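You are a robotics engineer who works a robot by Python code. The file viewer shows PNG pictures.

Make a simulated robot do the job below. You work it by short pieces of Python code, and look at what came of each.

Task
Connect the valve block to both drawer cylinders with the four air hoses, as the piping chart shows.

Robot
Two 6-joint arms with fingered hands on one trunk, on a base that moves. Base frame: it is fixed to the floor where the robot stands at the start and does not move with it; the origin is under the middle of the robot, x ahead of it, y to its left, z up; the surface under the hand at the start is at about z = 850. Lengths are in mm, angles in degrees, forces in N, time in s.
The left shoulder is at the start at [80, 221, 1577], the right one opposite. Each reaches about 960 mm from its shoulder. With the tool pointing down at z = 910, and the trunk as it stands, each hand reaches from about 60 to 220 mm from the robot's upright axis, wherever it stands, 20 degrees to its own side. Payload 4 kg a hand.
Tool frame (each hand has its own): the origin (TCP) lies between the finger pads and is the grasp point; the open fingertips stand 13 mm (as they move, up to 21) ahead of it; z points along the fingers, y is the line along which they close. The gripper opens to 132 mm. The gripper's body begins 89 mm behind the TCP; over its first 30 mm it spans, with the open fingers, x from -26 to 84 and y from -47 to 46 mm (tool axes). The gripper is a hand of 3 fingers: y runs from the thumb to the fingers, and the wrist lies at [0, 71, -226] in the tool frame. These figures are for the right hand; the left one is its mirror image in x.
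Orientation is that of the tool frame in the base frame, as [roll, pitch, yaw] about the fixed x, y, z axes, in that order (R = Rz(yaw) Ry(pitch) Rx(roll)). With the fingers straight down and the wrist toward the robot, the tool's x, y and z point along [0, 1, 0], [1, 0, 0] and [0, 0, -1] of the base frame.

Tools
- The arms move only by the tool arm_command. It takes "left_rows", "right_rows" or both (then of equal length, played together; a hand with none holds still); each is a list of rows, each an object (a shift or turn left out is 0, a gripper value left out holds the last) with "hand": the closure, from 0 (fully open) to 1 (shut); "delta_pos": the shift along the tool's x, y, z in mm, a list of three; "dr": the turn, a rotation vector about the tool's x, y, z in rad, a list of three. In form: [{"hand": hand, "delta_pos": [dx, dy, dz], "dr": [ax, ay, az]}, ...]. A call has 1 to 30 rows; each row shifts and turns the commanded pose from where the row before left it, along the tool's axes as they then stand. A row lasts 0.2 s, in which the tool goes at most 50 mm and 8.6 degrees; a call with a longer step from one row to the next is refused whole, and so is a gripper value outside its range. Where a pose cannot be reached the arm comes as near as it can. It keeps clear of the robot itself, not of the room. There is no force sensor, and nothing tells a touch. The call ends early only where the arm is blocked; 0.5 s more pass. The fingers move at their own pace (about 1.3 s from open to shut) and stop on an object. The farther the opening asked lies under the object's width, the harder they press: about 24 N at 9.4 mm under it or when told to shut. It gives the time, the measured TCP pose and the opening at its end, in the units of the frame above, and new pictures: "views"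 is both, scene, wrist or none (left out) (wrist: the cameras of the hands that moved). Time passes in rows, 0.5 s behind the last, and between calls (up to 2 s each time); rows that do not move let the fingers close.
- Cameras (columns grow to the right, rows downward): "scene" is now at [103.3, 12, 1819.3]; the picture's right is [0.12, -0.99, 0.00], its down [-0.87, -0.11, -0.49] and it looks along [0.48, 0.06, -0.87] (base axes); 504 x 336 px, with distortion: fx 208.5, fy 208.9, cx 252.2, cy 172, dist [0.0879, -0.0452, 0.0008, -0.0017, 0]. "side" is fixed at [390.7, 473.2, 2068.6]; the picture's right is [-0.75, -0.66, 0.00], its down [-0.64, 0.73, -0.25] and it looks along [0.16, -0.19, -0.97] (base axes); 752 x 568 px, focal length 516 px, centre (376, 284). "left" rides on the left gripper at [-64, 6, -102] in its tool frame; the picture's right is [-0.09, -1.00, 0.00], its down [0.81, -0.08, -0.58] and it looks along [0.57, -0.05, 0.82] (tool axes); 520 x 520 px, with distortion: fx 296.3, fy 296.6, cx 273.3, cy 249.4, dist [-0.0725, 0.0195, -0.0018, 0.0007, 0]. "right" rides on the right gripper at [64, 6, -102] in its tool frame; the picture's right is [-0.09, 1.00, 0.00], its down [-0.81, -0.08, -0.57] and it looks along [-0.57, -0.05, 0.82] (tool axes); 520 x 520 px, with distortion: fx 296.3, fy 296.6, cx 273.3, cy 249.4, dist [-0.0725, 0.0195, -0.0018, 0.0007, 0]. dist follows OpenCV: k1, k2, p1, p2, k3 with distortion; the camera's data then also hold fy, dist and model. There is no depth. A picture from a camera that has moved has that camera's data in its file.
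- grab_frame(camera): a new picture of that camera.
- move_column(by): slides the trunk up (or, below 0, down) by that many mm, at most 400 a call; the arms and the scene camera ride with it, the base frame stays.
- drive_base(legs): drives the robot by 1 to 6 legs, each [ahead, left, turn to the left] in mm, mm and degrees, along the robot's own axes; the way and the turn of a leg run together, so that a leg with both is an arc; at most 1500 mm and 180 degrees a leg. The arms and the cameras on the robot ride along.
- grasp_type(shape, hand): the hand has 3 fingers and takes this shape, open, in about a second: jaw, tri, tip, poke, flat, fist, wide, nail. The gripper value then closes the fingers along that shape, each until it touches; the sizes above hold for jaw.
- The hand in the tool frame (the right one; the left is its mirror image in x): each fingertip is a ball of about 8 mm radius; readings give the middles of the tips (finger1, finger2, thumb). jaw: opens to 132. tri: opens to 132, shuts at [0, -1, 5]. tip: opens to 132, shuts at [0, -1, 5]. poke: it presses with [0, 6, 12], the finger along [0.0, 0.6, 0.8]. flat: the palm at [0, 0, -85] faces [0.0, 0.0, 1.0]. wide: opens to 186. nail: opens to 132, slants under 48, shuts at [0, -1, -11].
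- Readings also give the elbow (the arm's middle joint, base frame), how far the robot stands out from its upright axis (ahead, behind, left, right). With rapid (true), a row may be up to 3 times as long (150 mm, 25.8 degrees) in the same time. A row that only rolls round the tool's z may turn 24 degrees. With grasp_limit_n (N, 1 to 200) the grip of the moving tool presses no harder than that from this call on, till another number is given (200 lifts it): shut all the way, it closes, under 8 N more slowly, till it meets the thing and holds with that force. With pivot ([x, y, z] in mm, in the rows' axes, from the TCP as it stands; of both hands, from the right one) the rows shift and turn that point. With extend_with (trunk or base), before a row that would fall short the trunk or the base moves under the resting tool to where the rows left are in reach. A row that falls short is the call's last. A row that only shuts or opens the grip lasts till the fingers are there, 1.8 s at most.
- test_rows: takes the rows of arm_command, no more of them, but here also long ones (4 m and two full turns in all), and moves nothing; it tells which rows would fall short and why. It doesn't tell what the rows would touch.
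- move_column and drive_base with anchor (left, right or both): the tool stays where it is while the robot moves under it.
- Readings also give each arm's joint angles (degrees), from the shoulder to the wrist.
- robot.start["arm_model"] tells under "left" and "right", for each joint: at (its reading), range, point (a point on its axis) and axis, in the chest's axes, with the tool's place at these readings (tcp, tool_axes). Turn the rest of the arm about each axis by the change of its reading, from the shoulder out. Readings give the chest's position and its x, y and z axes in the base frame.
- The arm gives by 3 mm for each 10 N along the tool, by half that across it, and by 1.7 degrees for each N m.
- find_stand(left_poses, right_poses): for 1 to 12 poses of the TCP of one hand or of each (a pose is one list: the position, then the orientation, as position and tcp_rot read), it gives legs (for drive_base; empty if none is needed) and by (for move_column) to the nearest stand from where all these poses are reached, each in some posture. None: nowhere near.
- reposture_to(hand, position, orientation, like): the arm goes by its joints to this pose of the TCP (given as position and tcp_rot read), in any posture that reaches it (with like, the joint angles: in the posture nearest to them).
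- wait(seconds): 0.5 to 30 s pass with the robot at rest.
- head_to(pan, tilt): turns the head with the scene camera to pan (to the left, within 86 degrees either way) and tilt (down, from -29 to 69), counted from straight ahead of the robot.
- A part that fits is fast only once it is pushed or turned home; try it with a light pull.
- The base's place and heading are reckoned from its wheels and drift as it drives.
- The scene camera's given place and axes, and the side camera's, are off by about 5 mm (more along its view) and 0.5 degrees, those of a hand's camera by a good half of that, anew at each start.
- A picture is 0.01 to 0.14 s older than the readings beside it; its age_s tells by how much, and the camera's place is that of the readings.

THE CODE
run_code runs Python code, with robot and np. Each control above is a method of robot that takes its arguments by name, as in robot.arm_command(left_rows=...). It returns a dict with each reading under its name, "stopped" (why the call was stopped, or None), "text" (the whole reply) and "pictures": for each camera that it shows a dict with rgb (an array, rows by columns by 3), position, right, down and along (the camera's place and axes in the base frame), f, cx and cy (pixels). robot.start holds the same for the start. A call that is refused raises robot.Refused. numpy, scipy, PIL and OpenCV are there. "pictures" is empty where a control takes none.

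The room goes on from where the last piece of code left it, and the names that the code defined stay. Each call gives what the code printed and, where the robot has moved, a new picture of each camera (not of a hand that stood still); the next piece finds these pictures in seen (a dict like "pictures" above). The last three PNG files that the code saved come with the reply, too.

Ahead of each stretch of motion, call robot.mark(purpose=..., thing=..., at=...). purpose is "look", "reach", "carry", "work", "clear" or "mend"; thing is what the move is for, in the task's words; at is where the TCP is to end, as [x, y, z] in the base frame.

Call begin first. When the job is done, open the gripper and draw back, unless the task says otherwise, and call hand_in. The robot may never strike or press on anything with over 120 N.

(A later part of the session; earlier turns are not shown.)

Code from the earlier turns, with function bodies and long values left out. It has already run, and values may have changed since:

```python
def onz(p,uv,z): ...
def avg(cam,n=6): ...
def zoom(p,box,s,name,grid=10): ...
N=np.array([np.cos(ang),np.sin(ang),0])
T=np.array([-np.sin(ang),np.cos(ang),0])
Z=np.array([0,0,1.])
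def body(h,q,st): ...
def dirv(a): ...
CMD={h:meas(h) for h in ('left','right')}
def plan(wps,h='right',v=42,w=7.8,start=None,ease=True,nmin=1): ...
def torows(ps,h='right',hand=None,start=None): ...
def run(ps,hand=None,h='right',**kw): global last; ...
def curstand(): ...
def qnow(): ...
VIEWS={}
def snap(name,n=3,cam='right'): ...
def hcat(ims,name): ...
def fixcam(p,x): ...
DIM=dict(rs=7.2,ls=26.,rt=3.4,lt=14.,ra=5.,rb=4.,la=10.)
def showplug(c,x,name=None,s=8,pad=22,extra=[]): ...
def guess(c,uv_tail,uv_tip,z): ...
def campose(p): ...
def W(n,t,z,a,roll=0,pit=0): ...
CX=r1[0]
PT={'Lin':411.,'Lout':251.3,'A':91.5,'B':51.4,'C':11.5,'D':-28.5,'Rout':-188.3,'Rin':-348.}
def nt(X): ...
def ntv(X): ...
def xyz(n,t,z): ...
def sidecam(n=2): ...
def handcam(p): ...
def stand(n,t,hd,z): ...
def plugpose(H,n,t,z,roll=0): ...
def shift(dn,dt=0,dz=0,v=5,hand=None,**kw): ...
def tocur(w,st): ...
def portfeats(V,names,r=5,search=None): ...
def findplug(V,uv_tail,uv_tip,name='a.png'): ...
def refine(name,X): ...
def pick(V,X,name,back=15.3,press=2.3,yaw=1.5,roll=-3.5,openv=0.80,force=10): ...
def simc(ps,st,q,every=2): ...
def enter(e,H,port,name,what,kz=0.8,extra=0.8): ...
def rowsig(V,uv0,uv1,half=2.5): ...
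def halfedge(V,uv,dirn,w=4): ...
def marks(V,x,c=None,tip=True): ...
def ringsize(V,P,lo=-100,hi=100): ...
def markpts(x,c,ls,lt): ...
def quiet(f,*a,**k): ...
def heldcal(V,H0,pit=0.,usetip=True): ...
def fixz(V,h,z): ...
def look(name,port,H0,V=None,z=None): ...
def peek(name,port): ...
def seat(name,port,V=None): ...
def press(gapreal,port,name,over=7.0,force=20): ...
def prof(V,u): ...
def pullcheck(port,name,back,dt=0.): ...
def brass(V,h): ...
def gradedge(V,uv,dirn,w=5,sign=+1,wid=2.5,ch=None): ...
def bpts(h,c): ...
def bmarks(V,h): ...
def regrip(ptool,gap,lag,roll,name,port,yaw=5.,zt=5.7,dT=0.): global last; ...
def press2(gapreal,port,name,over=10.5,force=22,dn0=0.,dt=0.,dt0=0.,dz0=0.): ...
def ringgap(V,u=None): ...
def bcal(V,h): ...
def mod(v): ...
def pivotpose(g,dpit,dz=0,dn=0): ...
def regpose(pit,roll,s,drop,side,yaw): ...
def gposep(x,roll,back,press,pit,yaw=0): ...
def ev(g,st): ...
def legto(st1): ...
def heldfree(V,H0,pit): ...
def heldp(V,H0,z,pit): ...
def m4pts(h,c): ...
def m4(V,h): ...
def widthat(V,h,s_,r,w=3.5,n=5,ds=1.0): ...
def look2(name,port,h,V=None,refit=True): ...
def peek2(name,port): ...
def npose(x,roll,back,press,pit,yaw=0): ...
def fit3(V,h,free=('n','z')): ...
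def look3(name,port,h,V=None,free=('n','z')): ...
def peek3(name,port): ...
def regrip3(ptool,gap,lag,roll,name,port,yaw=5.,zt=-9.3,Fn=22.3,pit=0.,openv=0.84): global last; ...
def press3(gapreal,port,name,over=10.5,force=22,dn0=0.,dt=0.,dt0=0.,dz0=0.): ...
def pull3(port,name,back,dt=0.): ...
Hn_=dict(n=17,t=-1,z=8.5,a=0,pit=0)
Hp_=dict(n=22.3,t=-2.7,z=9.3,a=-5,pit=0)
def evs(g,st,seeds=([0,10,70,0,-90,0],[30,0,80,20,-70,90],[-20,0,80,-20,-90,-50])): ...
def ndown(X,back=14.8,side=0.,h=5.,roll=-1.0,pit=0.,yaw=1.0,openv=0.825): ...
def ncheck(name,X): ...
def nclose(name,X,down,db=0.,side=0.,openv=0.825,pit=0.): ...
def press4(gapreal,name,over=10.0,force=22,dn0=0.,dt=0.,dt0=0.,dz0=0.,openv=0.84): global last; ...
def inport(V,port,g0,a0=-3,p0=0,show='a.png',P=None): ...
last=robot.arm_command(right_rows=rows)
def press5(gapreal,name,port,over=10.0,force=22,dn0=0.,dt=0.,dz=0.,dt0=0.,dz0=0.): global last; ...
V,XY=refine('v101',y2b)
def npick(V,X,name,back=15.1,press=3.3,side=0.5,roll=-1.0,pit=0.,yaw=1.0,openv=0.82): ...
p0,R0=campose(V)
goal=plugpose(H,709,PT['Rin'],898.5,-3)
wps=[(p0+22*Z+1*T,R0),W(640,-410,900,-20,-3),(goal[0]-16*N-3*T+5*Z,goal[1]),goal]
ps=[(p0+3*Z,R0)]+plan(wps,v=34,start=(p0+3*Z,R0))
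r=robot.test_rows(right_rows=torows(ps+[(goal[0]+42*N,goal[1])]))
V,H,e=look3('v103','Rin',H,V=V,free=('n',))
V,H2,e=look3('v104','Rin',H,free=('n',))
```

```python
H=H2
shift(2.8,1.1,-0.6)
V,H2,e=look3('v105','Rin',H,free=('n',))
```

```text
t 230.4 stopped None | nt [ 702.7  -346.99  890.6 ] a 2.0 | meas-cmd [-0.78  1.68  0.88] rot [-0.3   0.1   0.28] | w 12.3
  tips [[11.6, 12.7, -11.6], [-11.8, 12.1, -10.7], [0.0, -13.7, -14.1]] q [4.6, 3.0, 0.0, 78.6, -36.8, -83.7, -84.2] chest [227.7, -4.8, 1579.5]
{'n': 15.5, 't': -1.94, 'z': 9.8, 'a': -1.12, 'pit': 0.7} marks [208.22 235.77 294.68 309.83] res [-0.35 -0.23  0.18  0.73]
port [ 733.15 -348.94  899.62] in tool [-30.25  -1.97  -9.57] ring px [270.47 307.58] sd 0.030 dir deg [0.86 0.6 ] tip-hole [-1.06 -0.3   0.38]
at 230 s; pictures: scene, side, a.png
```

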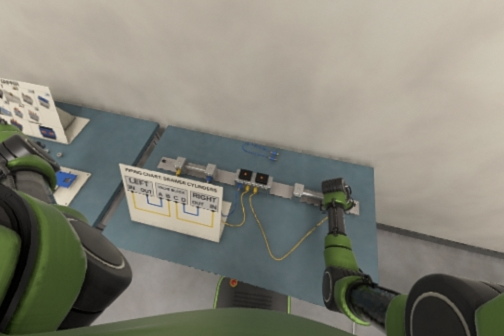

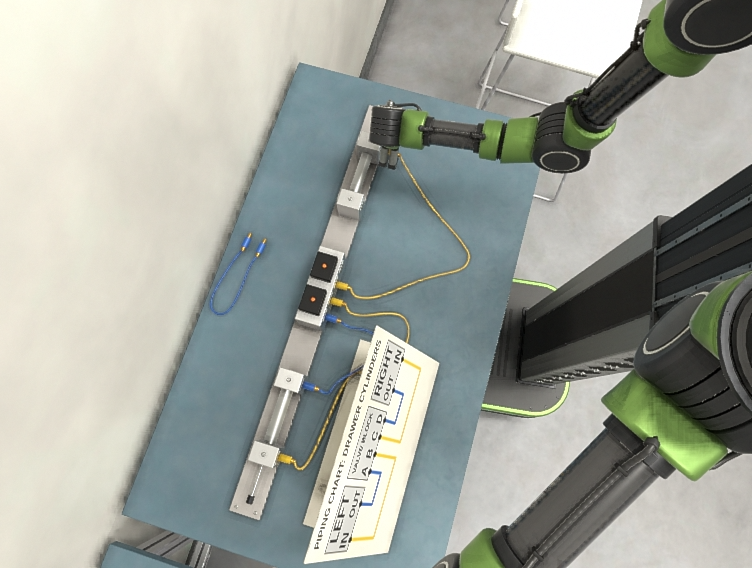

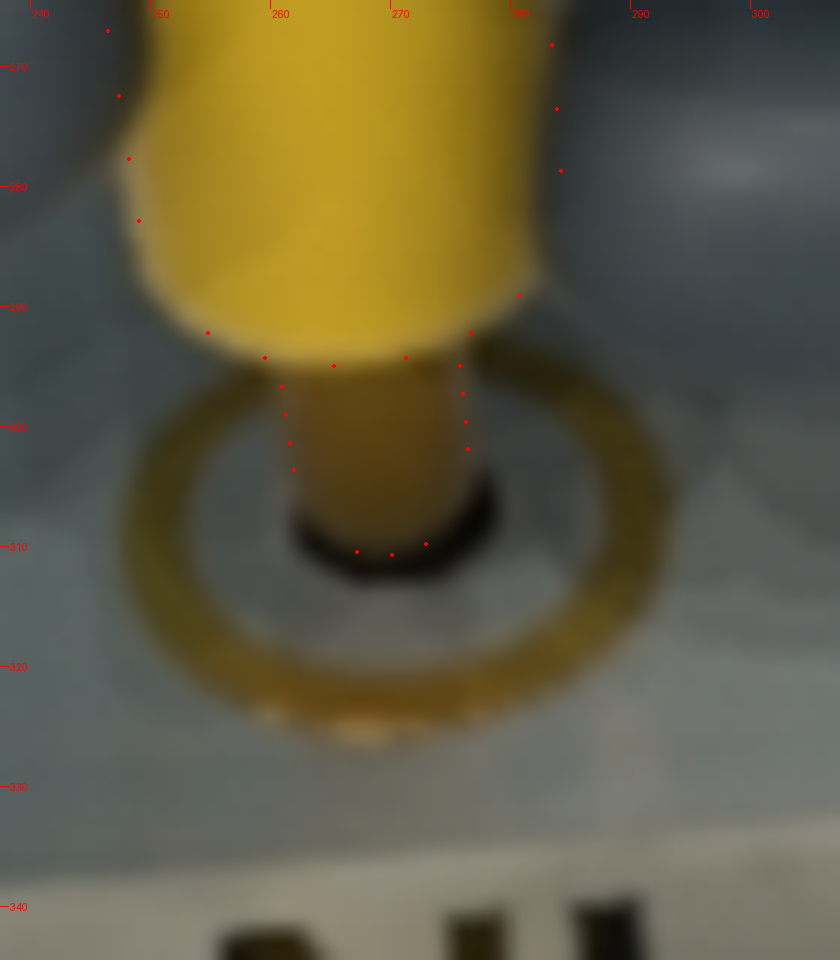

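```python
H=H2
shift(4.2,0.3,0.0,v=2.2)
V=peek3('v106','Rin')
```

```text
t 231.4 stopped None | nt [ 706.3  -345.49  889.7 ] a 2.0 | meas-cmd [-1.39  2.88 -0.02] rot [-0.3   0.2   0.29] | w 12.4
  tips [[11.6, 12.7, -11.6], [-11.8, 12.1, -10.7], [0.0, -13.7, -14.1]] q [4.6, 3.7, 0.0, 77.7, -36.8, -83.6, -84.1] chest [227.6, -4.9, 1579.5]
port in tool [-26.27  -2.21  -9.55] ring px [269.02 301.32] marks [258.3 208.3 261.4 235.7 268.3 294.4 269.8 307.1]
at 231 s; pictures: scene, right, side, a.png
```

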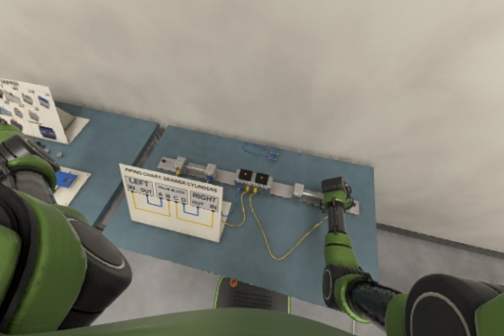

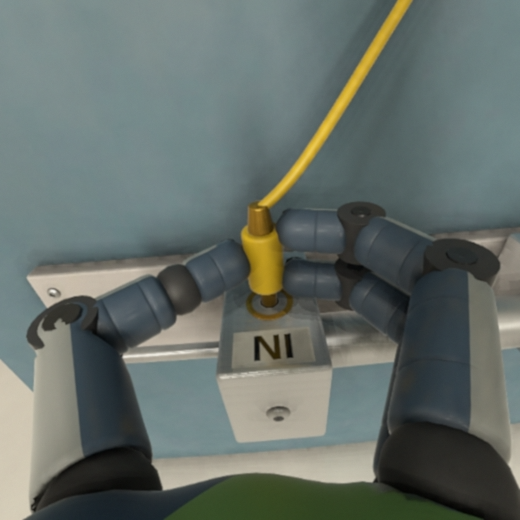

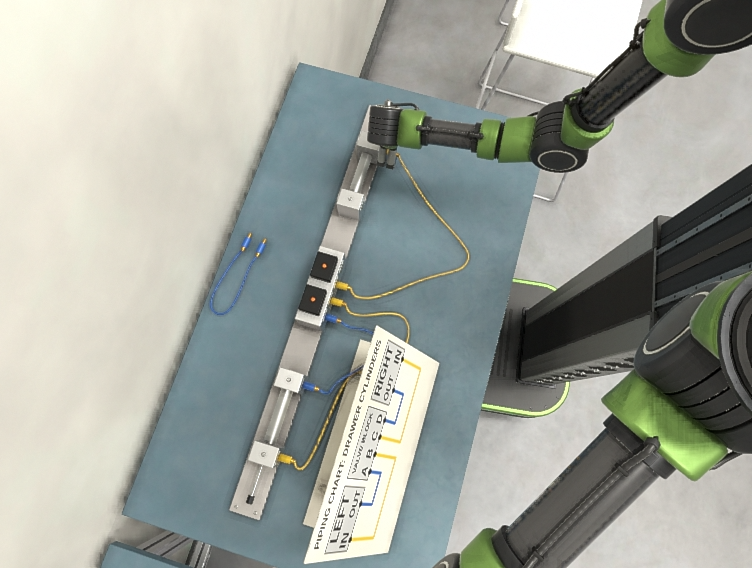

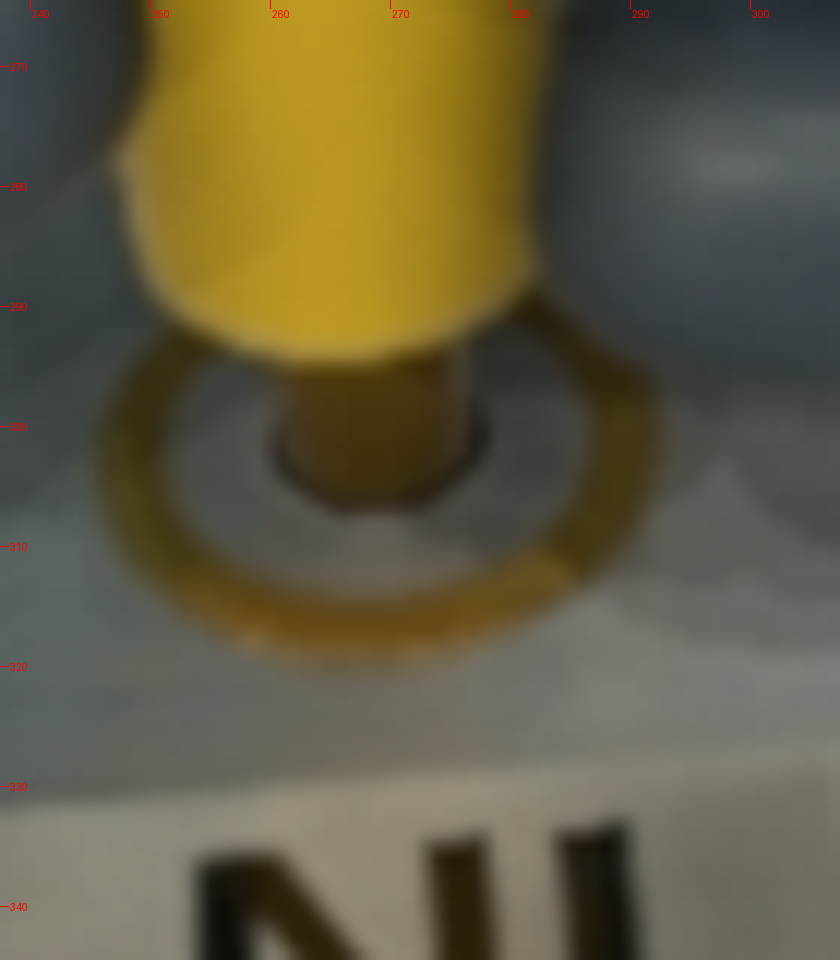

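```python
shift(7.0,0.0,0.4,v=2.5)
V=peek3('v107','Rin'); h,d=inport(V,'Rin',6,show=None)
```

```text
t 232.6 stopped None | nt [ 711.65 -347.03  890.1 ] a 2.0 | meas-cmd [-3.03  1.33 -0.02] rot [-0.3   0.2   0.29] | w 12.4
  tips [[11.6, 12.7, -11.6], [-11.8, 12.1, -10.7], [0.0, -13.7, -14.1]] q [4.7, 4.6, 0.0, 76.6, -36.8, -83.4, -84.1] chest [227.3, -4.8, 1580.1]
port in tool [-22.17  -1.9   -8.49] ring px [268.8  292.91] marks [258.1 207.2 261.3 234.6 268.2 293.7 270.2 310.8]
port in tool [-21.9   -1.84  -8.75] sd 0.23 gap 5.8 {'n': 16.1, 't': -1.8, 'z': 8.6, 'a': -0.2, 'pit': 1.3} tilt vs port (T,Z) deg [1.8 1.1] res [ 0.04 -0.02  0.08]
at 233 s; pictures: scene, right, side, a.png
```

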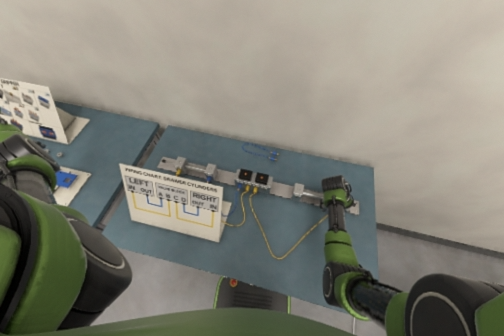

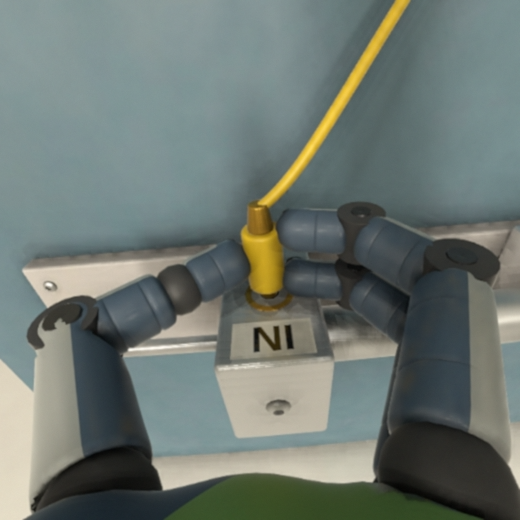

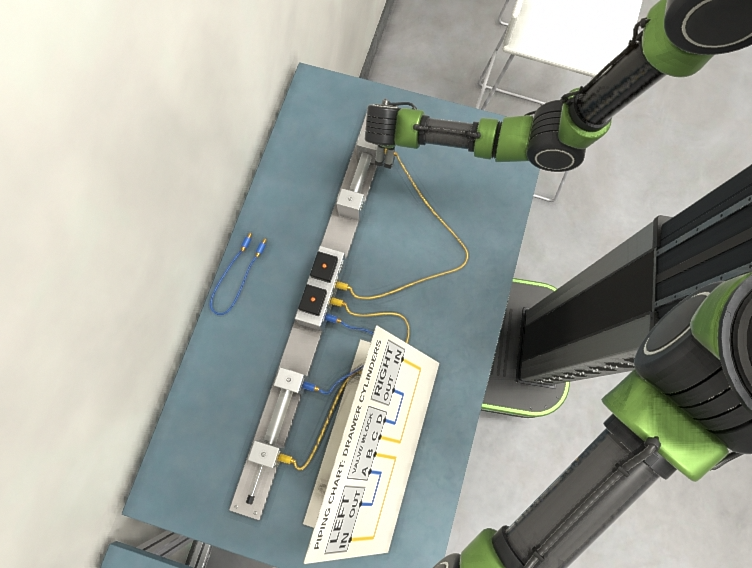

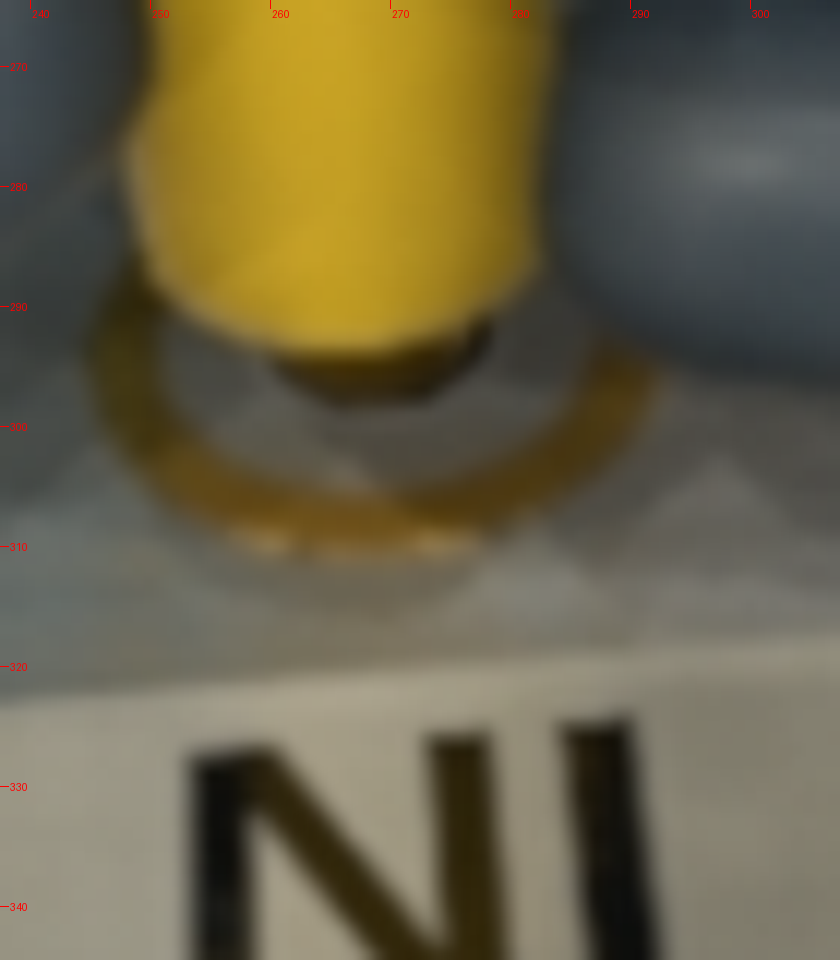

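```python
V,pt=regrip3((-21.2,-1.9,-9.6),5.8,2.2,-3,'v108','Rin',yaw=4.5,zt=-10.0,Fn=22.0); h,d=inport(V,'Rin',6,show=None)
```

```text
clear (np.float64(359.0920647963588), array([  4.69,   3.68,  78.21, -37.5 , -82.54, -86.33]))
t 234.6 stopped None | nt [ 704.36 -347.    888.2 ] a 4.1 | meas-cmd [-1.45  1.61 -1.51] rot [-0.31 -0.19  0.4 ] | w 21.5
  tips [[12.8, 17.7, -10.7], [-12.1, 17.8, -10.6], [-0.2, -19.5, -11.7]] q [4.6, 2.8, 0.0, 78.6, -37.0, -82.1, -85.6] chest [227.7, -4.8, 1580.1]
port in tool [-29.01  -3.38  -9.7 ] sd 0.04 ring px [267.09 306.09]
port in tool [-29.01  -3.38  -9.7 ] sd 0.04 gap 5.7 {'n': 23.4, 't': -3.0, 'z': 9.5, 'a': -4.0, 'pit': 1.7} tilt vs port (T,Z) deg [0.2 1.8] res [ 0.03 -0.02  0.14]
at 235 s; pictures: scene, right, side, a.png
```

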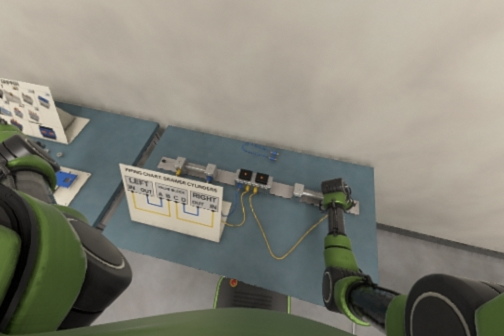

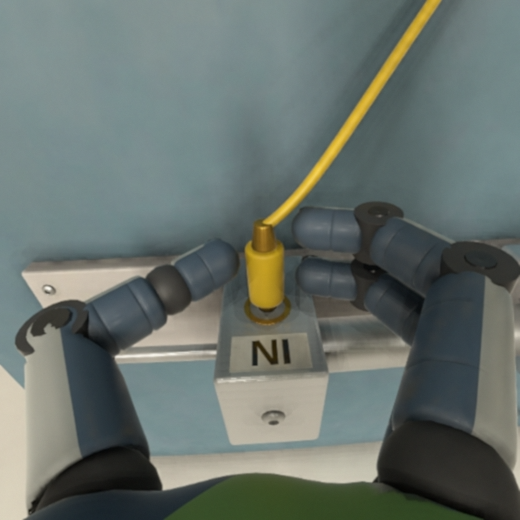

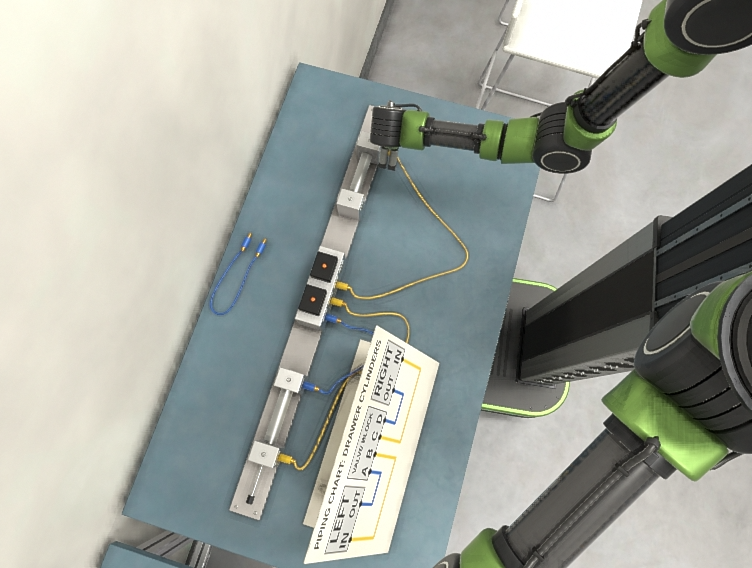

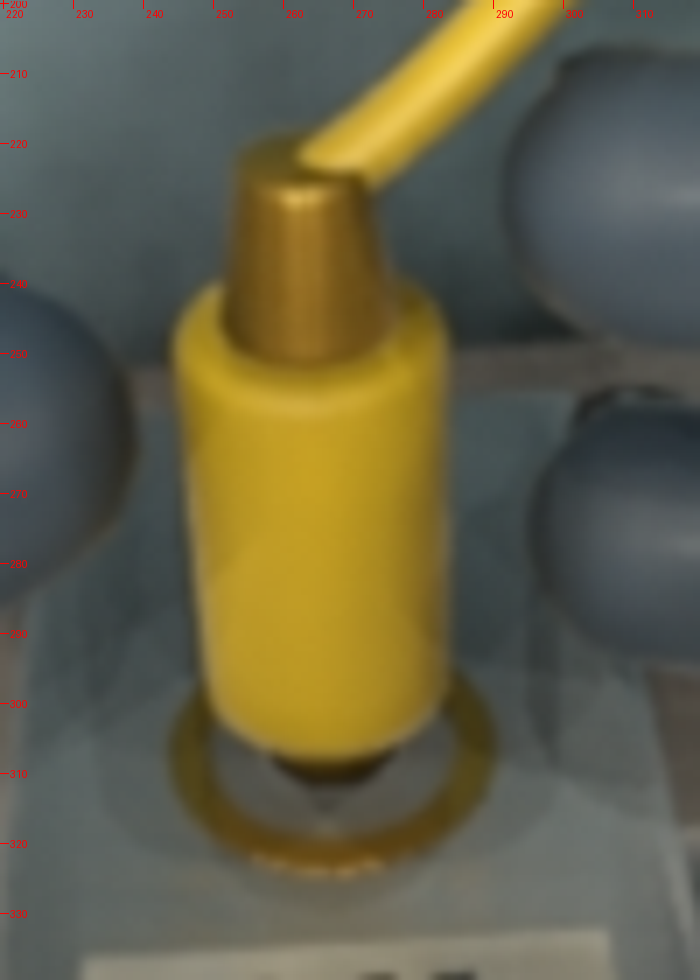

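```python
V=press5(5.7,'v109','Rin',over=10.0,dn0=0.7,dt=0.0,dz=0.5)
```

```text
t 237.1 stopped None | nt [ 713.27 -347.36  887.9 ] a 4.0 | meas-cmd [-8.94  1.25 -2.31] rot [-0.41  0.31  0.53] | w 8.7
  tips [[11.7, 9.5, -11.1], [-11.6, 10.9, -10.8], [-0.3, -13.2, -12.9]] q [4.7, 5.0, 0.0, 75.8, -37.0, -82.0, -85.5] chest [223.2, -6.2, 1580.5]
at 237 s; pictures: scene, right, side, a.png
```

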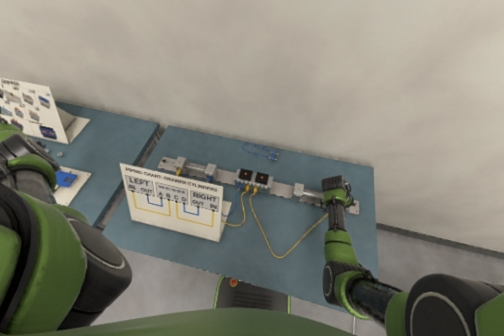

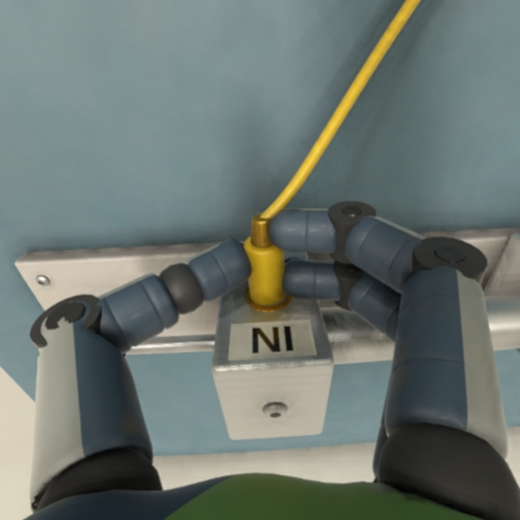

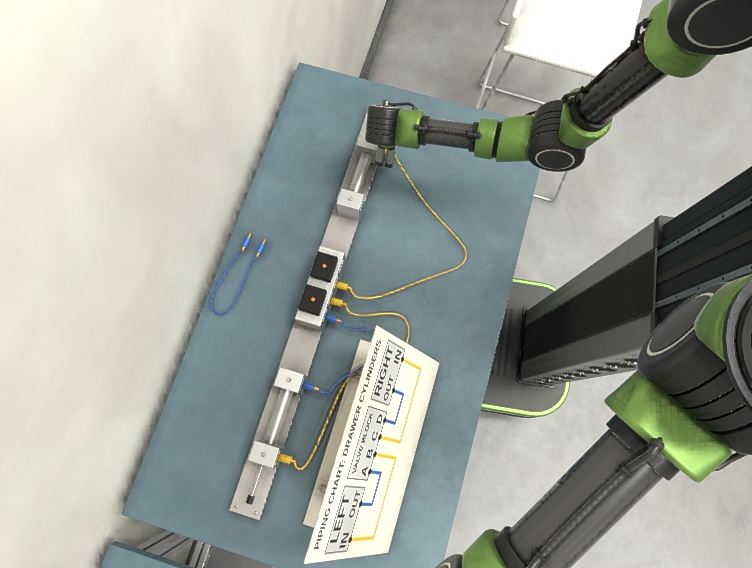

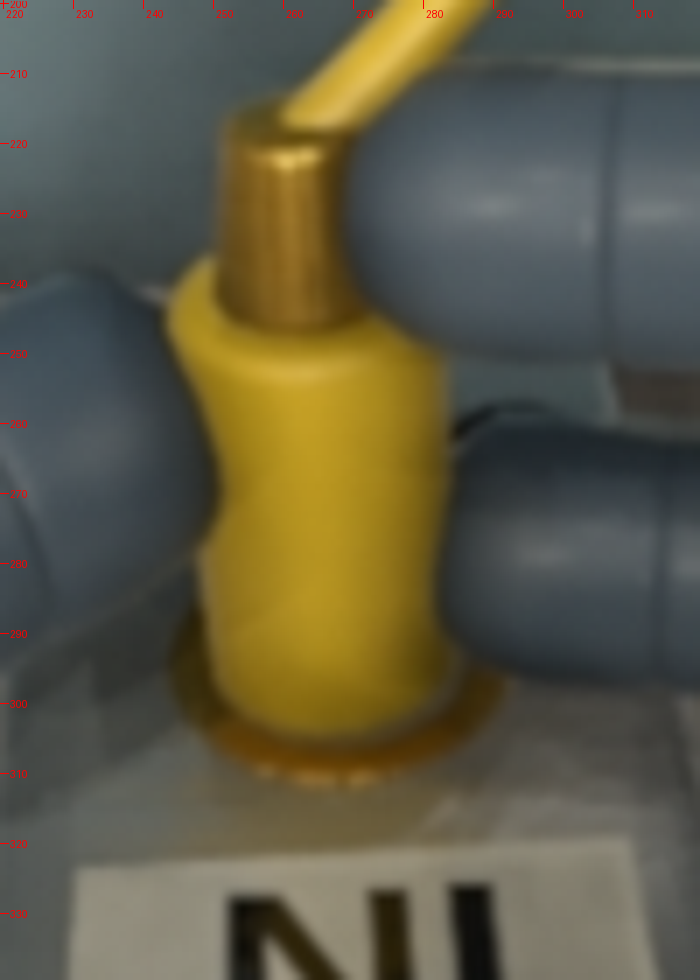

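```python
V=pull3('RIGHT IN','v110',11.0,0.0)
hcat([zoom(VIEWS[k],(235,270,300,325),8,None) for k in ('v109','v110')],'a.png')
S=sidecam(4); zoom(S,(180,215,300,335),9,'s.png')
SC=avg('scene',4); zoom(SC,(200,110,420,240),6,'c.png',grid=20)
for uv in ((300,63),(213,285),(124,514)): print('table far edge',nt(onz(S,uv,850)).round())
for uv in ((385,3),(362,78)): print('wall foot',nt(onz(S,uv,0)).round())
print([ (k,nt(onz(SC,k,0)).round()) for k in ((400,229),(500,250))])
```

```text
t 238.2 stopped None | nt [ 711.43 -347.04  889.4 ] a 4.1 | meas-cmd [ 0.22  1.57 -0.81] rot [-0.21 -0.09  0.4 ] | w 8.6
  tips [[12.8, 9.7, -10.2], [-11.6, 10.9, -10.8], [0.4, -14.3, -12.4]] q [4.7, 3.8, 0.0, 77.7, -37.0, -82.2, -85.7] chest [229.6, -4.4, 1579.9]
table far edge [1022. -568.  850.]
table far edge [1022.   87.  850.]
table far edge [1020.  627.  850.]
wall foot [ 1067. -1585.     0.]
wall foot [ 1050. -1157.     0.]
[((400, 229), array([ 1064., -1177.,     0.])), ((500, 250), array([ 1089., -1957.,     0.]))]
at 238 s; pictures: scene, side, a.png, s.png, c.png
```

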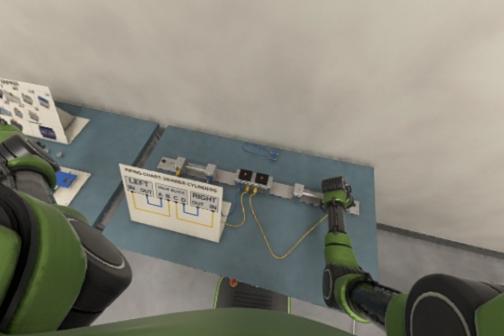

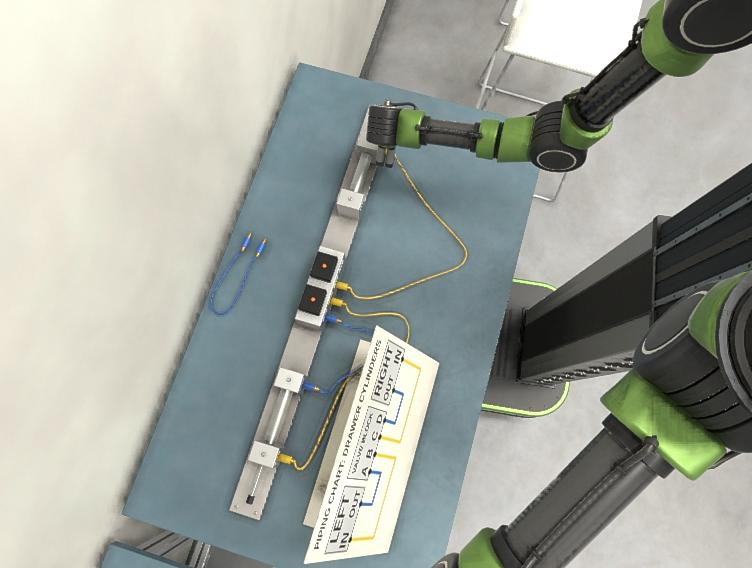

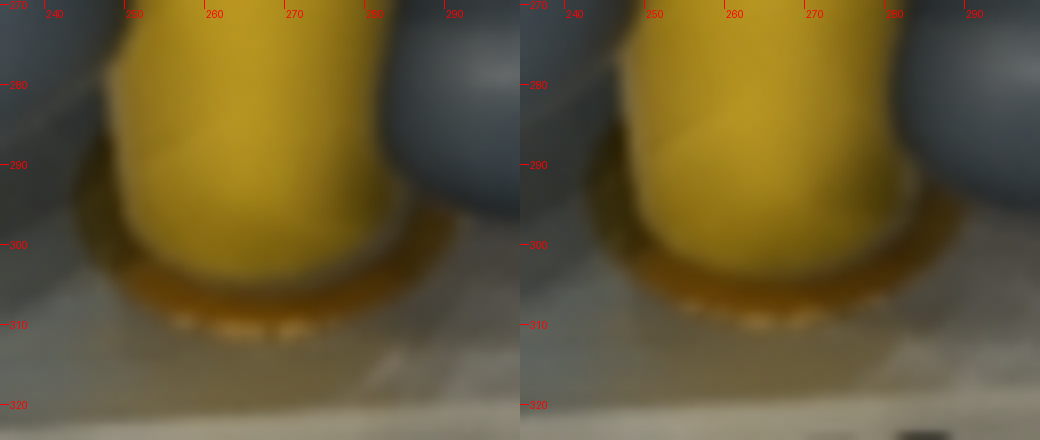

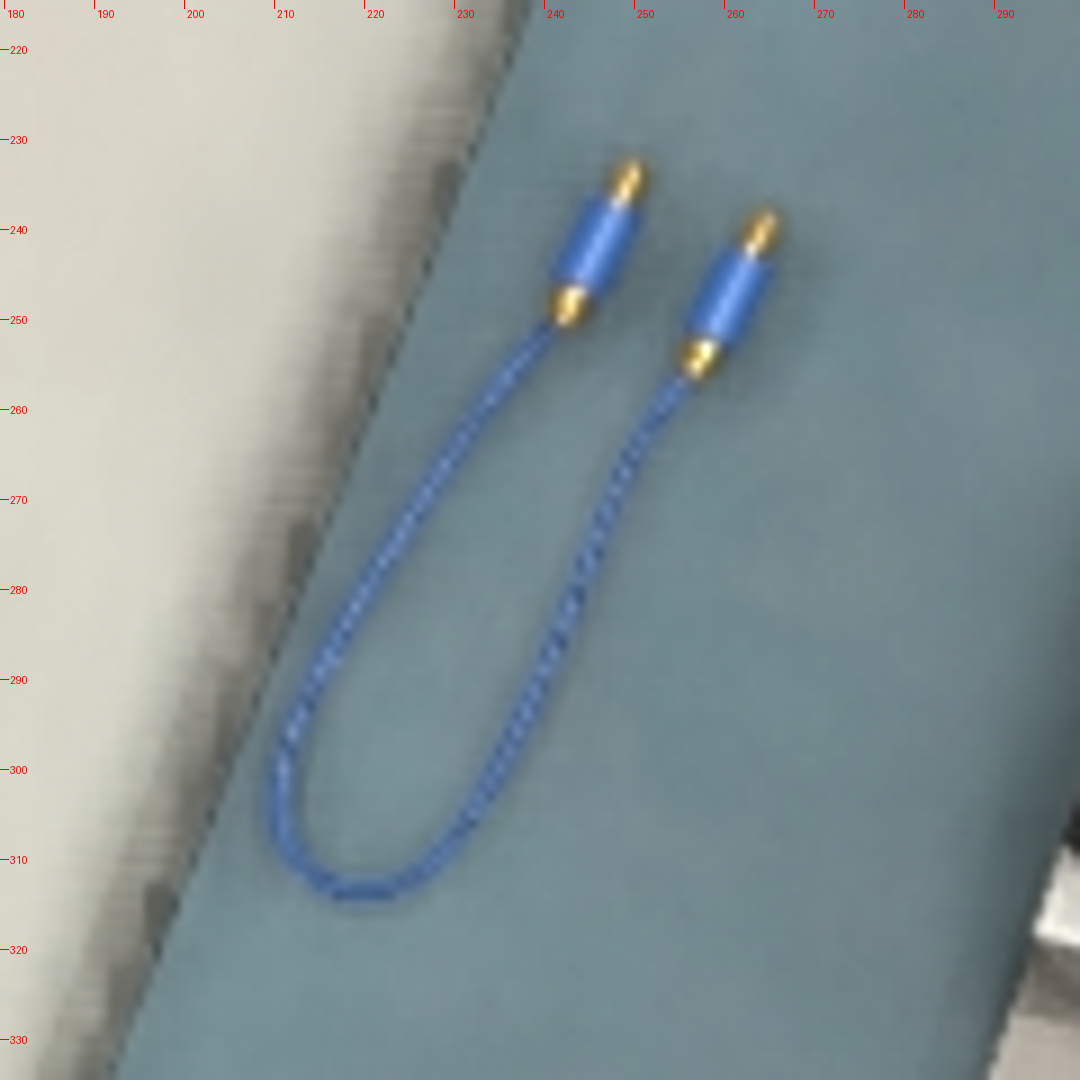

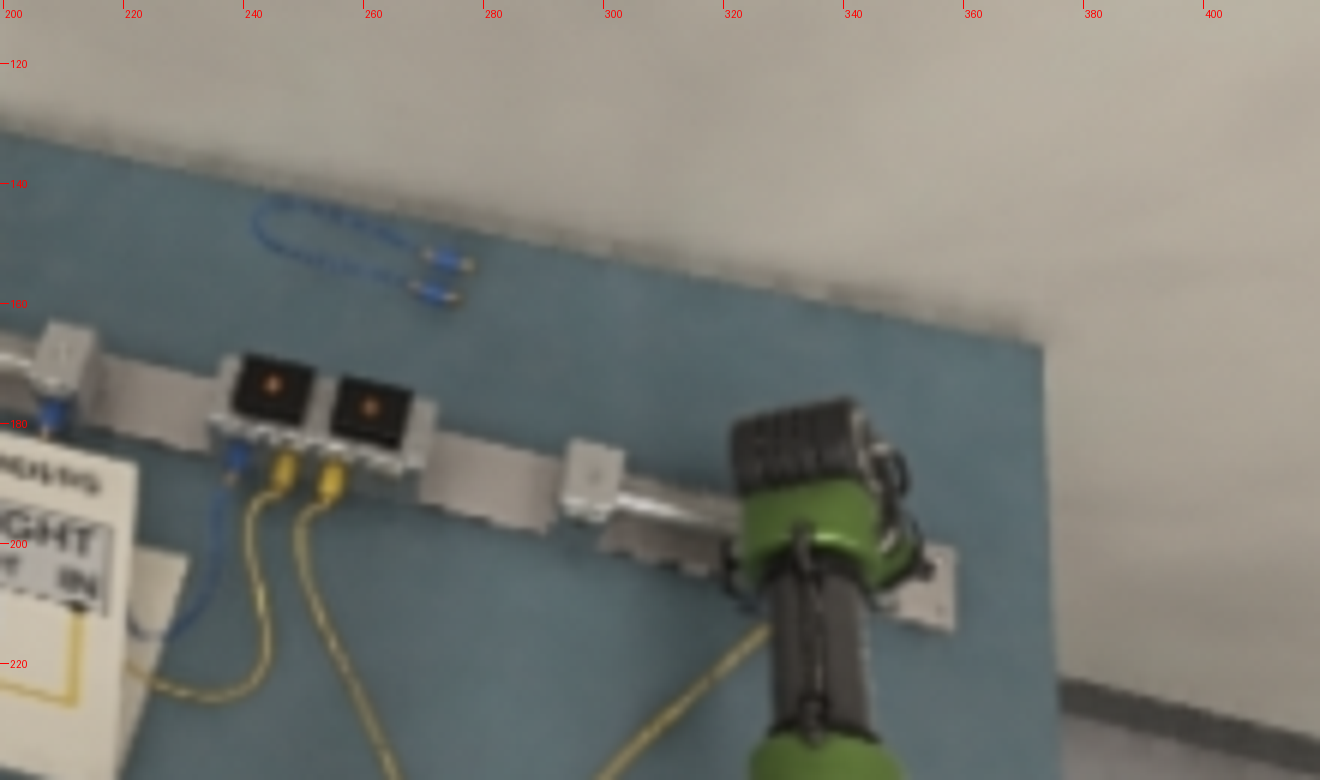

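```python
YV=np.array([nt(onz(S,uv,852.5))[:2] for uv in ((356,295),(372,298),(400,289),(430,279),(460,270),(467,258),(455,236),(435,208),(415,180),(401,161))]); print(YV.round().tolist())
for nm,a_,b_ in (('B2a',(242.3,250.5),(250.2,232.3)),('B2b',(256.7,256),(265.2,237.8))):
    g=guess(S,a_,b_,857.5); print(nm,np.round(g,1))
# from the hand picture taken on the way (v83)
c=fixcam(VIEWS['v83'],CX); zoom(VIEWS['v83'],(305,295,395,365),10,'a.png')
b2b=dict(DIM,n=945,t=-44,z=857.5,a=-94,pit=0)
def rev(X): 
    F=xyz(X['n'],X['t'],0)-32*dirv(X['a']); q=nt(F); return dict(X,n=q[0],t=q[1],a=X['a']+180)
PP={'rev':npose(rev(b2b),-1,16,2,0),'put':npose(rev(dict(DIM,n=665,t=-235,a=-40)),-1,16,0,0),'pa':npose(dict(DIM,n=665,t=-110,a=0),-1,16,2,0),'pb':npose(dict(DIM,n=665,t=-235,a=-40),-1,16,2,0),
 'D':plugpose(Hn_,708,-27,899,-27),'Dp':plugpose(Hp_,741,-27,899,-27),'Ro':plugpose(Hn_,708,-188,899,-3)}
sds=([0,10,70,-20,-90,-60],[0,30,40,-20,-60,-150],[20,-10,90,-30,-50,-170],[20,-10,90,-30,-50,170],[0,20,60,20,-60,150])
for stt in ((260,0,10,1550),(280,0,10,1570),(250,-40,10,1520),(240,0,20,1560),(230,-60,20,1530),(220,-110,15,1470),(280,-60,15,1550),(300,-110,15,1540)):
    st=stand(*stt); print(stt); print('   ',[(k,None if q is None else q.round().astype(int).tolist()) for k,q in ((k,evs(g,st,sds)) for k,g in PP.items())])
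```

```text
[[680.0, 11.0], [641.0, 7.0], [583.0, -34.0], [520.0, -80.0], [455.0, -123.0], [446.0, -158.0], [489.0, -205.0], [557.0, -263.0], [626.0, -322.0], [675.0, -363.0]]
B2a [980.2 -50.9 857.5 -92.5]
B2b [940.1 -48.  857.5 -94.5]
(260, 0, 10, 1550)
    [('rev', [-10, 36, 27, -31, -30, -134]), ('put', [27, -18, 97, 39, -67, 101]), ('pa', [-20, -8, 88, -34, -100, -60]), ('pb', [5, -7, 87, -28, -108, -47]), ('D', [-14, -5, 94, -12, -94, -66]), ('Dp', [-13, -2, 91, -13, -91, -71]), ('Ro', [-3, -8, 96, -36, -97, -78])]
(280, 0, 10, 1570)
    [('rev', [-10, 33, 27, -33, -28, -131]), ('put', [29, -20, 95, 40, -65, 97]), ('pa', [-22, -9, 86, -33, -98, -56]), ('pb', [4, -9, 85, -27, -105, -45]), ('D', [-16, -7, 93, -12, -91, -64]), ('Dp', [-14, -4, 90, -13, -88, -69]), ('Ro', [-4, -11, 95, -36, -94, -75])]
(250, -40, 10, 1520)
    [('rev', [-13, 38, 28, -31, -34, -132]), ('put', [18, -19, 103, 36, -65, 112]), ('pa', [-25, -4, 89, -33, -107, -59]), ('pb', None), ('D', [-19, -1, 95, -12, -100, -62]), ('Dp', [-18, 2, 92, -13, -96, -68]), ('Ro', [-9, -5, 98, -36, -104, -76])]
(240, 0, 20, 1560)
    [('rev', [2, 30, 35, -27, -31, -139]), ('put', [44, -19, 96, 40, -70, 94]), ('pa', [-8, -11, 89, -34, -97, -61]), ('pb', [19, -9, 87, -29, -105, -49]), ('D', [-1, -8, 95, -12, -92, -69]), ('Dp', [0, -5, 92, -13, -89, -74]), ('Ro', [10, -11, 97, -37, -93, -80])]
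(230, -60, 20, 1530)
    [('rev', [-3, 35, 32, -30, -35, -133]), ('put', [29, -21, 103, 37, -64, 110]), ('pa', [-16, -6, 89, -32, -106, -57]), ('pb', [8, -7, 91, -25, -114, -42]), ('D', [-10, -3, 95, -11, -99, -61]), ('Dp', [-8, 0, 92, -13, -95, -67]), ('Ro', [0, -7, 99, -36, -103, -75])]
(220, -110, 15, 1470)
    [('rev', [-13, 44, 27, -31, -41, -130]), ('put', [9, -19, 111, 29, -65, 130]), ('pa', None), ('pb', None), ('D', [-20, 5, 96, -11, -109, -58]), ('Dp', [-19, 8, 92, -13, -105, -63]), ('Ro', None)]
(280, -60, 15, 1550)
    [('rev', [-11, 30, 37, -32, -37, -129]), ('put', [22, -25, 102, 38, -59, 108]), ('pa', [-27, -8, 88, -29, -106, -50]), ('pb', [-1, -11, 91, -23, -112, -37]), ('D', [-19, -6, 95, -11, -96, -56]), ('Dp', [-17, -4, 92, -13, -93, -62]), ('Ro', [-9, -11, 99, -34, -103, -69])]
(300, -110, 15, 1540)
    [('rev', [-17, 30, 38, -34, -41, -123]), ('put', [7, -29, 106, 32, -51, 123]), ('pa', [-35, -5, 87, -26, -112, -43]), ('pb', None), ('D', [-28, -4, 95, -10, -100, -48]), ('Dp', [-26, -2, 92, -12, -96, -54]), ('Ro', [-19, -10, 100, -32, -109, -62])]
at 238 s; pictures: a.png
```

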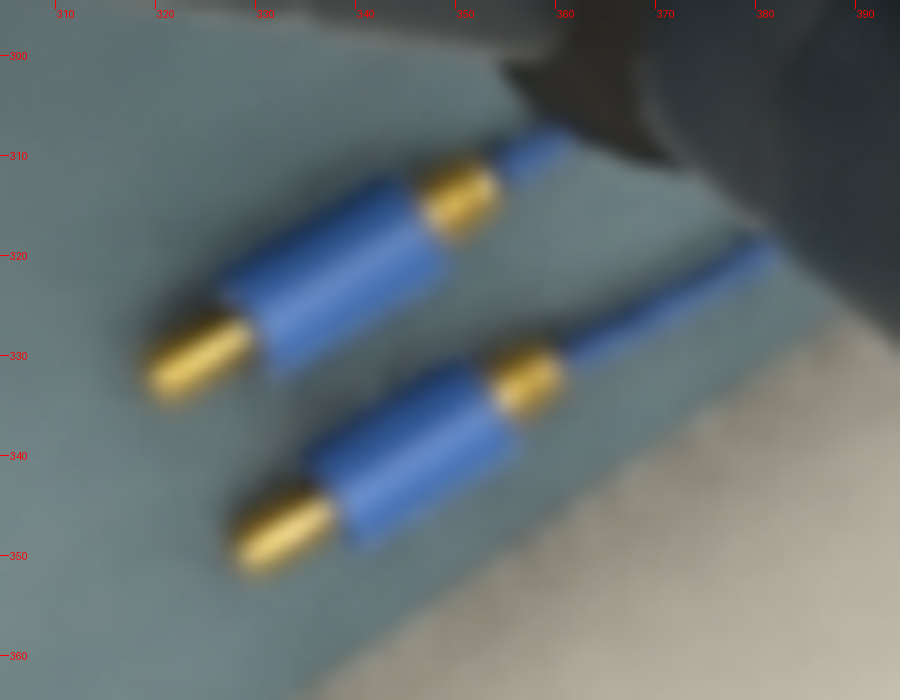

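```python
st=curstand(); b2b=dict(DIM,n=940,t=-48,z=857.5,a=-94,pit=0)
for z in (1440,1420,1400,1380):
    q=evs(npose(rev(b2b),-1,16,2,0),(st[0],st[1],st[2],z),sds); print(z,None if q is None else q.round())
stH=(st[0],st[1],st[2],1585)
def dyel(P):
    return min(np.linalg.norm(P-(a+np.clip((P-a)@(b-a)/((b-a)@(b-a)),0,1)*(b-a))) for a,b in zip(YV[:-1],YV[1:]))
def zone(n,t,a):
    C=np.array([n,t])-16*ntv(dirv(a))[:2]; return min(dyel(C+s*ntv(dirv(a+90))[:2]+k*ntv(dirv(a))[:2]) for s in (-30,0,30,55) for k in (-20,0,20))
def fmt(q): return None if q is None else (int(q[0]),int(q[1]),int(q[4]),int(q[5]))
for n,t in ((660,-260),(620,-230),(600,-170),(640,-120),(530,-330),(560,-380),(500,-300),(600,-430)):
    for a in (-80,-100,-120,-140,-160):
        X=dict(DIM,n=n,t=t,a=a); q1=evs(npose(rev(X),-1,16,0,0),stH,([0,-10,90,-30,-60,-140],[0,-10,90,-10,-60,-160])); q2=evs(npose(X,-1,16,2,0),stH,([0,0,80,0,-100,0],[0,0,80,20,-100,60]))
        if q1 is not None and q2 is not None: print((n,t,a),'put',fmt(q1),'pick',fmt(q2),'yellow %.0f'%min(zone(n,t,a),zone(*nt(xyz(n,t,0)-32*dirv(a))[:2],a+180)))
```

```text
1440 None
1420 [ -19.   55.   14.  -31.  -38. -130.]
1400 [ -19.   49.   30.  -26.  -47. -137.]
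1380 [ -19.   47.   37.  -24.  -52. -140.]
(660, -260, -100) put (-7, -8, -40, -141) pick (0, 12, -107, 17) yellow 38
(660, -260, -120) put (-10, -5, -51, -114) pick (3, 11, -103, 33) yellow 55
(660, -260, -140) put (-11, -2, -64, -96) pick (6, 9, -97, 48) yellow 56
(660, -260, -160) put (-11, 1, -76, -80) pick (8, 6, -89, 62) yellow 38
(620, -230, -80) put (-11, -14, -35, -165) pick (-8, 6, -111, 6) yellow 21
(620, -230, -100) put (-15, -12, -43, -130) pick (-4, 6, -108, 22) yellow 35
(620, -230, -120) put (-18, -9, -56, -107) pick (-1, 4, -103, 38) yellow 52
(620, -230, -140) put (-19, -6, -69, -90) pick (1, 2, -96, 52) yellow 53
(620, -230, -160) put (-18, -2, -81, -75) pick (4, 0, -87, 67) yellow 36
(600, -170, -80) put (-24, -13, -39, -144) pick (-17, 6, -110, 15) yellow 53
(600, -170, -100) put (-28, -10, -50, -116) pick (-13, 5, -106, 31) yellow 56
(600, -170, -120) put (-29, -7, -63, -97) pick (-10, 4, -99, 46) yellow 55
(600, -170, -140) put (-29, -3, -76, -81) pick (-7, 1, -91, 60) yellow 63
(600, -170, -160) put (-28, 0, -87, -67) pick (-6, -2, -81, 75) yellow 66
(640, -120, -80) put (-28, -4, -41, -139) pick (-20, 17, -105, 17) yellow 47
(640, -120, -100) put (-31, -1, -52, -113) pick (-17, 16, -101, 33) yellow 38
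(640, -120, -120) put (-32, 2, -64, -94) pick (-15, 13, -95, 48) yellow 38
(640, -120, -140) put (-32, 6, -76, -79) pick (-13, 10, -86, 63) yellow 45
(640, -120, -160) put (-30, 10, -86, -64) pick (-11, 6, -76, 78) yellow 49
(530, -330, -100) put (5, -28, -31, -157) pick (10, -9, -112, 7) yellow 9
(530, -330, -120) put (-1, -26, -43, -120) pick (15, -9, -110, 22) yellow 23
(530, -330, -140) put (-4, -23, -58, -99) pick (20, -10, -105, 37) yellow 24
(530, -330, -160) put (-5, -20, -71, -84) pick (24, -12, -98, 50) yellow 10
(560, -380, -120) put (14, -22, -37, -141) pick (23, -3, -111, 14) yellow 42
(560, -380, -140) put (9, -19, -50, -113) pick (27, -4, -107, 30) yellow 42
(560, -380, -160) put (7, -16, -64, -94) pick (31, -5, -101, 45) yellow 29
(500, -300, -100) put (-8, -31, -34, -134) pick (4, -13, -111, 13) yellow 6
(500, -300, -120) put (-14, -29, -49, -106) pick (9, -14, -108, 27) yellow 20
(500, -300, -140) put (-16, -26, -64, -89) pick (14, -15, -102, 41) yellow 21
(500, -300, -160) put (-15, -22, -77, -75) pick (19, -17, -94, 54) yellow 7
(600, -430, -120) put (24, -15, -36, -157) pick (28, 5, -111, 9) yellow 59
(600, -430, -140) put (20, -13, -45, -125) pick (32, 4, -108, 25) yellow 54
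(600, -430, -160) put (17, -10, -58, -103) pick (35, 3, -102, 40) yellow 41
at 238 s; pictures: none, as the robot has not moved
```

```python
st=curstand(); DZ=180; stL=(st[0],st[1],st[2],st[3]-DZ)
hov=npose(rev(b2b),-1,16,-32,0); hovH=(hov[0]+DZ*Z,hov[1]); print(nt(hovH[0]))
p,R=CMD['right']; p=p+1.0*N
wps=[(p+34*Z-8*N,R),W(730,-290,985,22,-8),W(850,-130,1045,62,-3),hovH]
ps=[(p,R),(p,R)]+plan(wps,start=(p,R),v=47); q=simc(ps,st,qnow(),every=2)
r=robot.test_rows(right_rows=torows(ps)); print(r['text'])
pts,tp,tR=body('right',q,stL); print('arm low',[nt(x).round().tolist() for x in pts])
print('left elbow',nt(np.array(last['left_elbow'])).round(),'left tcp',nt(np.array(last['left_position'])).round())
print('--- high poses')
for (n,t,z,a,roll) in ((900,-80,1310,84,0),(900,-80,1310,84,15),(760,-160,1310,80,0),(760,-160,1310,80,20),(640,-120,1300,78,0),(640,-120,1300,78,20),(640,-120,1300,78,35),(630,-220,1180,72,10),(630,-220,1180,72,25),(620,-330,1000,66,0),(620,-330,1000,66,10)):
    q_=evs(W(n,t,z,a,roll),stH,([0,10,90,-20,-70,-140],[0,30,120,-10,-90,-150])); print((n,t,z,a,roll),None if q_ is None else q_.round())
```

```text
[ 940.12  -31.97 1059.42]
0 [ 712. -349.  890.] [  5.   5.  77. -38. -82. -86.] err 0.1 clear 361
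2 [ 706. -349.  912.] [  5.   3.  83. -37. -86. -89.] err 0.0 clear 360
4 [ 719. -313.  971.] [   2.    3.   93.  -33.  -89. -103.] err 0.0 clear 351
6 [ 750. -256. 1003.] [  -4.    8.   93.  -31.  -89. -112.] err 0.0 clear 320
8 [ 794. -197. 1027.] [ -10.   15.   87.  -31.  -85. -119.] err 0.0 clear 291
10 [ 844. -137. 1044.] [ -15.   24.   77.  -29.  -78. -127.] err 0.0 clear 270
12 [ 897.  -77. 1054.] [ -17.   34.   61.  -26.  -67. -136.] err 0.0 clear 260
14 [ 940.  -32. 1059.] [ -19.   46.   41.  -23.  -55. -142.] err 0.0 clear 264
min clear 260
every row is in reach
right fingertips at the last pose, as now bent (base frame): [[859.0, 358.0, 1071.0], [848.0, 380.0, 1073.0], [878.0, 378.0, 1074.0]]
arm low [[305.0, -311.0, 1503.0], [305.0, -311.0, 1400.0], [569.0, -179.0, 1166.0], [665.0, -131.0, 1123.0], [873.0, -27.0, 1111.0], [917.0, -30.0, 1057.0]]
left elbow [ 402.  445. 1444.] left tcp [ 486.  746. 1210.]
--- high poses
(900, -80, 1310, 84, 0) [ -17.   45.   86.  -19.  -94. -157.]
(900, -80, 1310, 84, 15) [ -20.   36.   97.  -27.  -84. -156.]
(760, -160, 1310, 80, 0) [ -15.   27.  121.  -22. -112. -162.]
(760, -160, 1310, 80, 20) [ -22.   16.  131.  -33.  -93. -160.]
(640, -120, 1300, 78, 0) None
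(640, -120, 1300, 78, 20) [ -41.    7.  142.  -51. -102. -153.]
(640, -120, 1300, 78, 35) [ -49.   -2.  142.  -64.  -89. -144.]
(630, -220, 1180, 72, 10) [ -22.  -11.  140.  -34.  -90. -145.]
(630, -220, 1180, 72, 25) [ -31.  -20.  140.  -51.  -78. -132.]
(620, -330, 1000, 66, 0) [   6.  -20.  118.  -19.  -62. -151.]
(620, -330, 1000, 66, 10) [   1.  -26.  119.  -30.  -52. -140.]
at 238 s; pictures: scene, side
```

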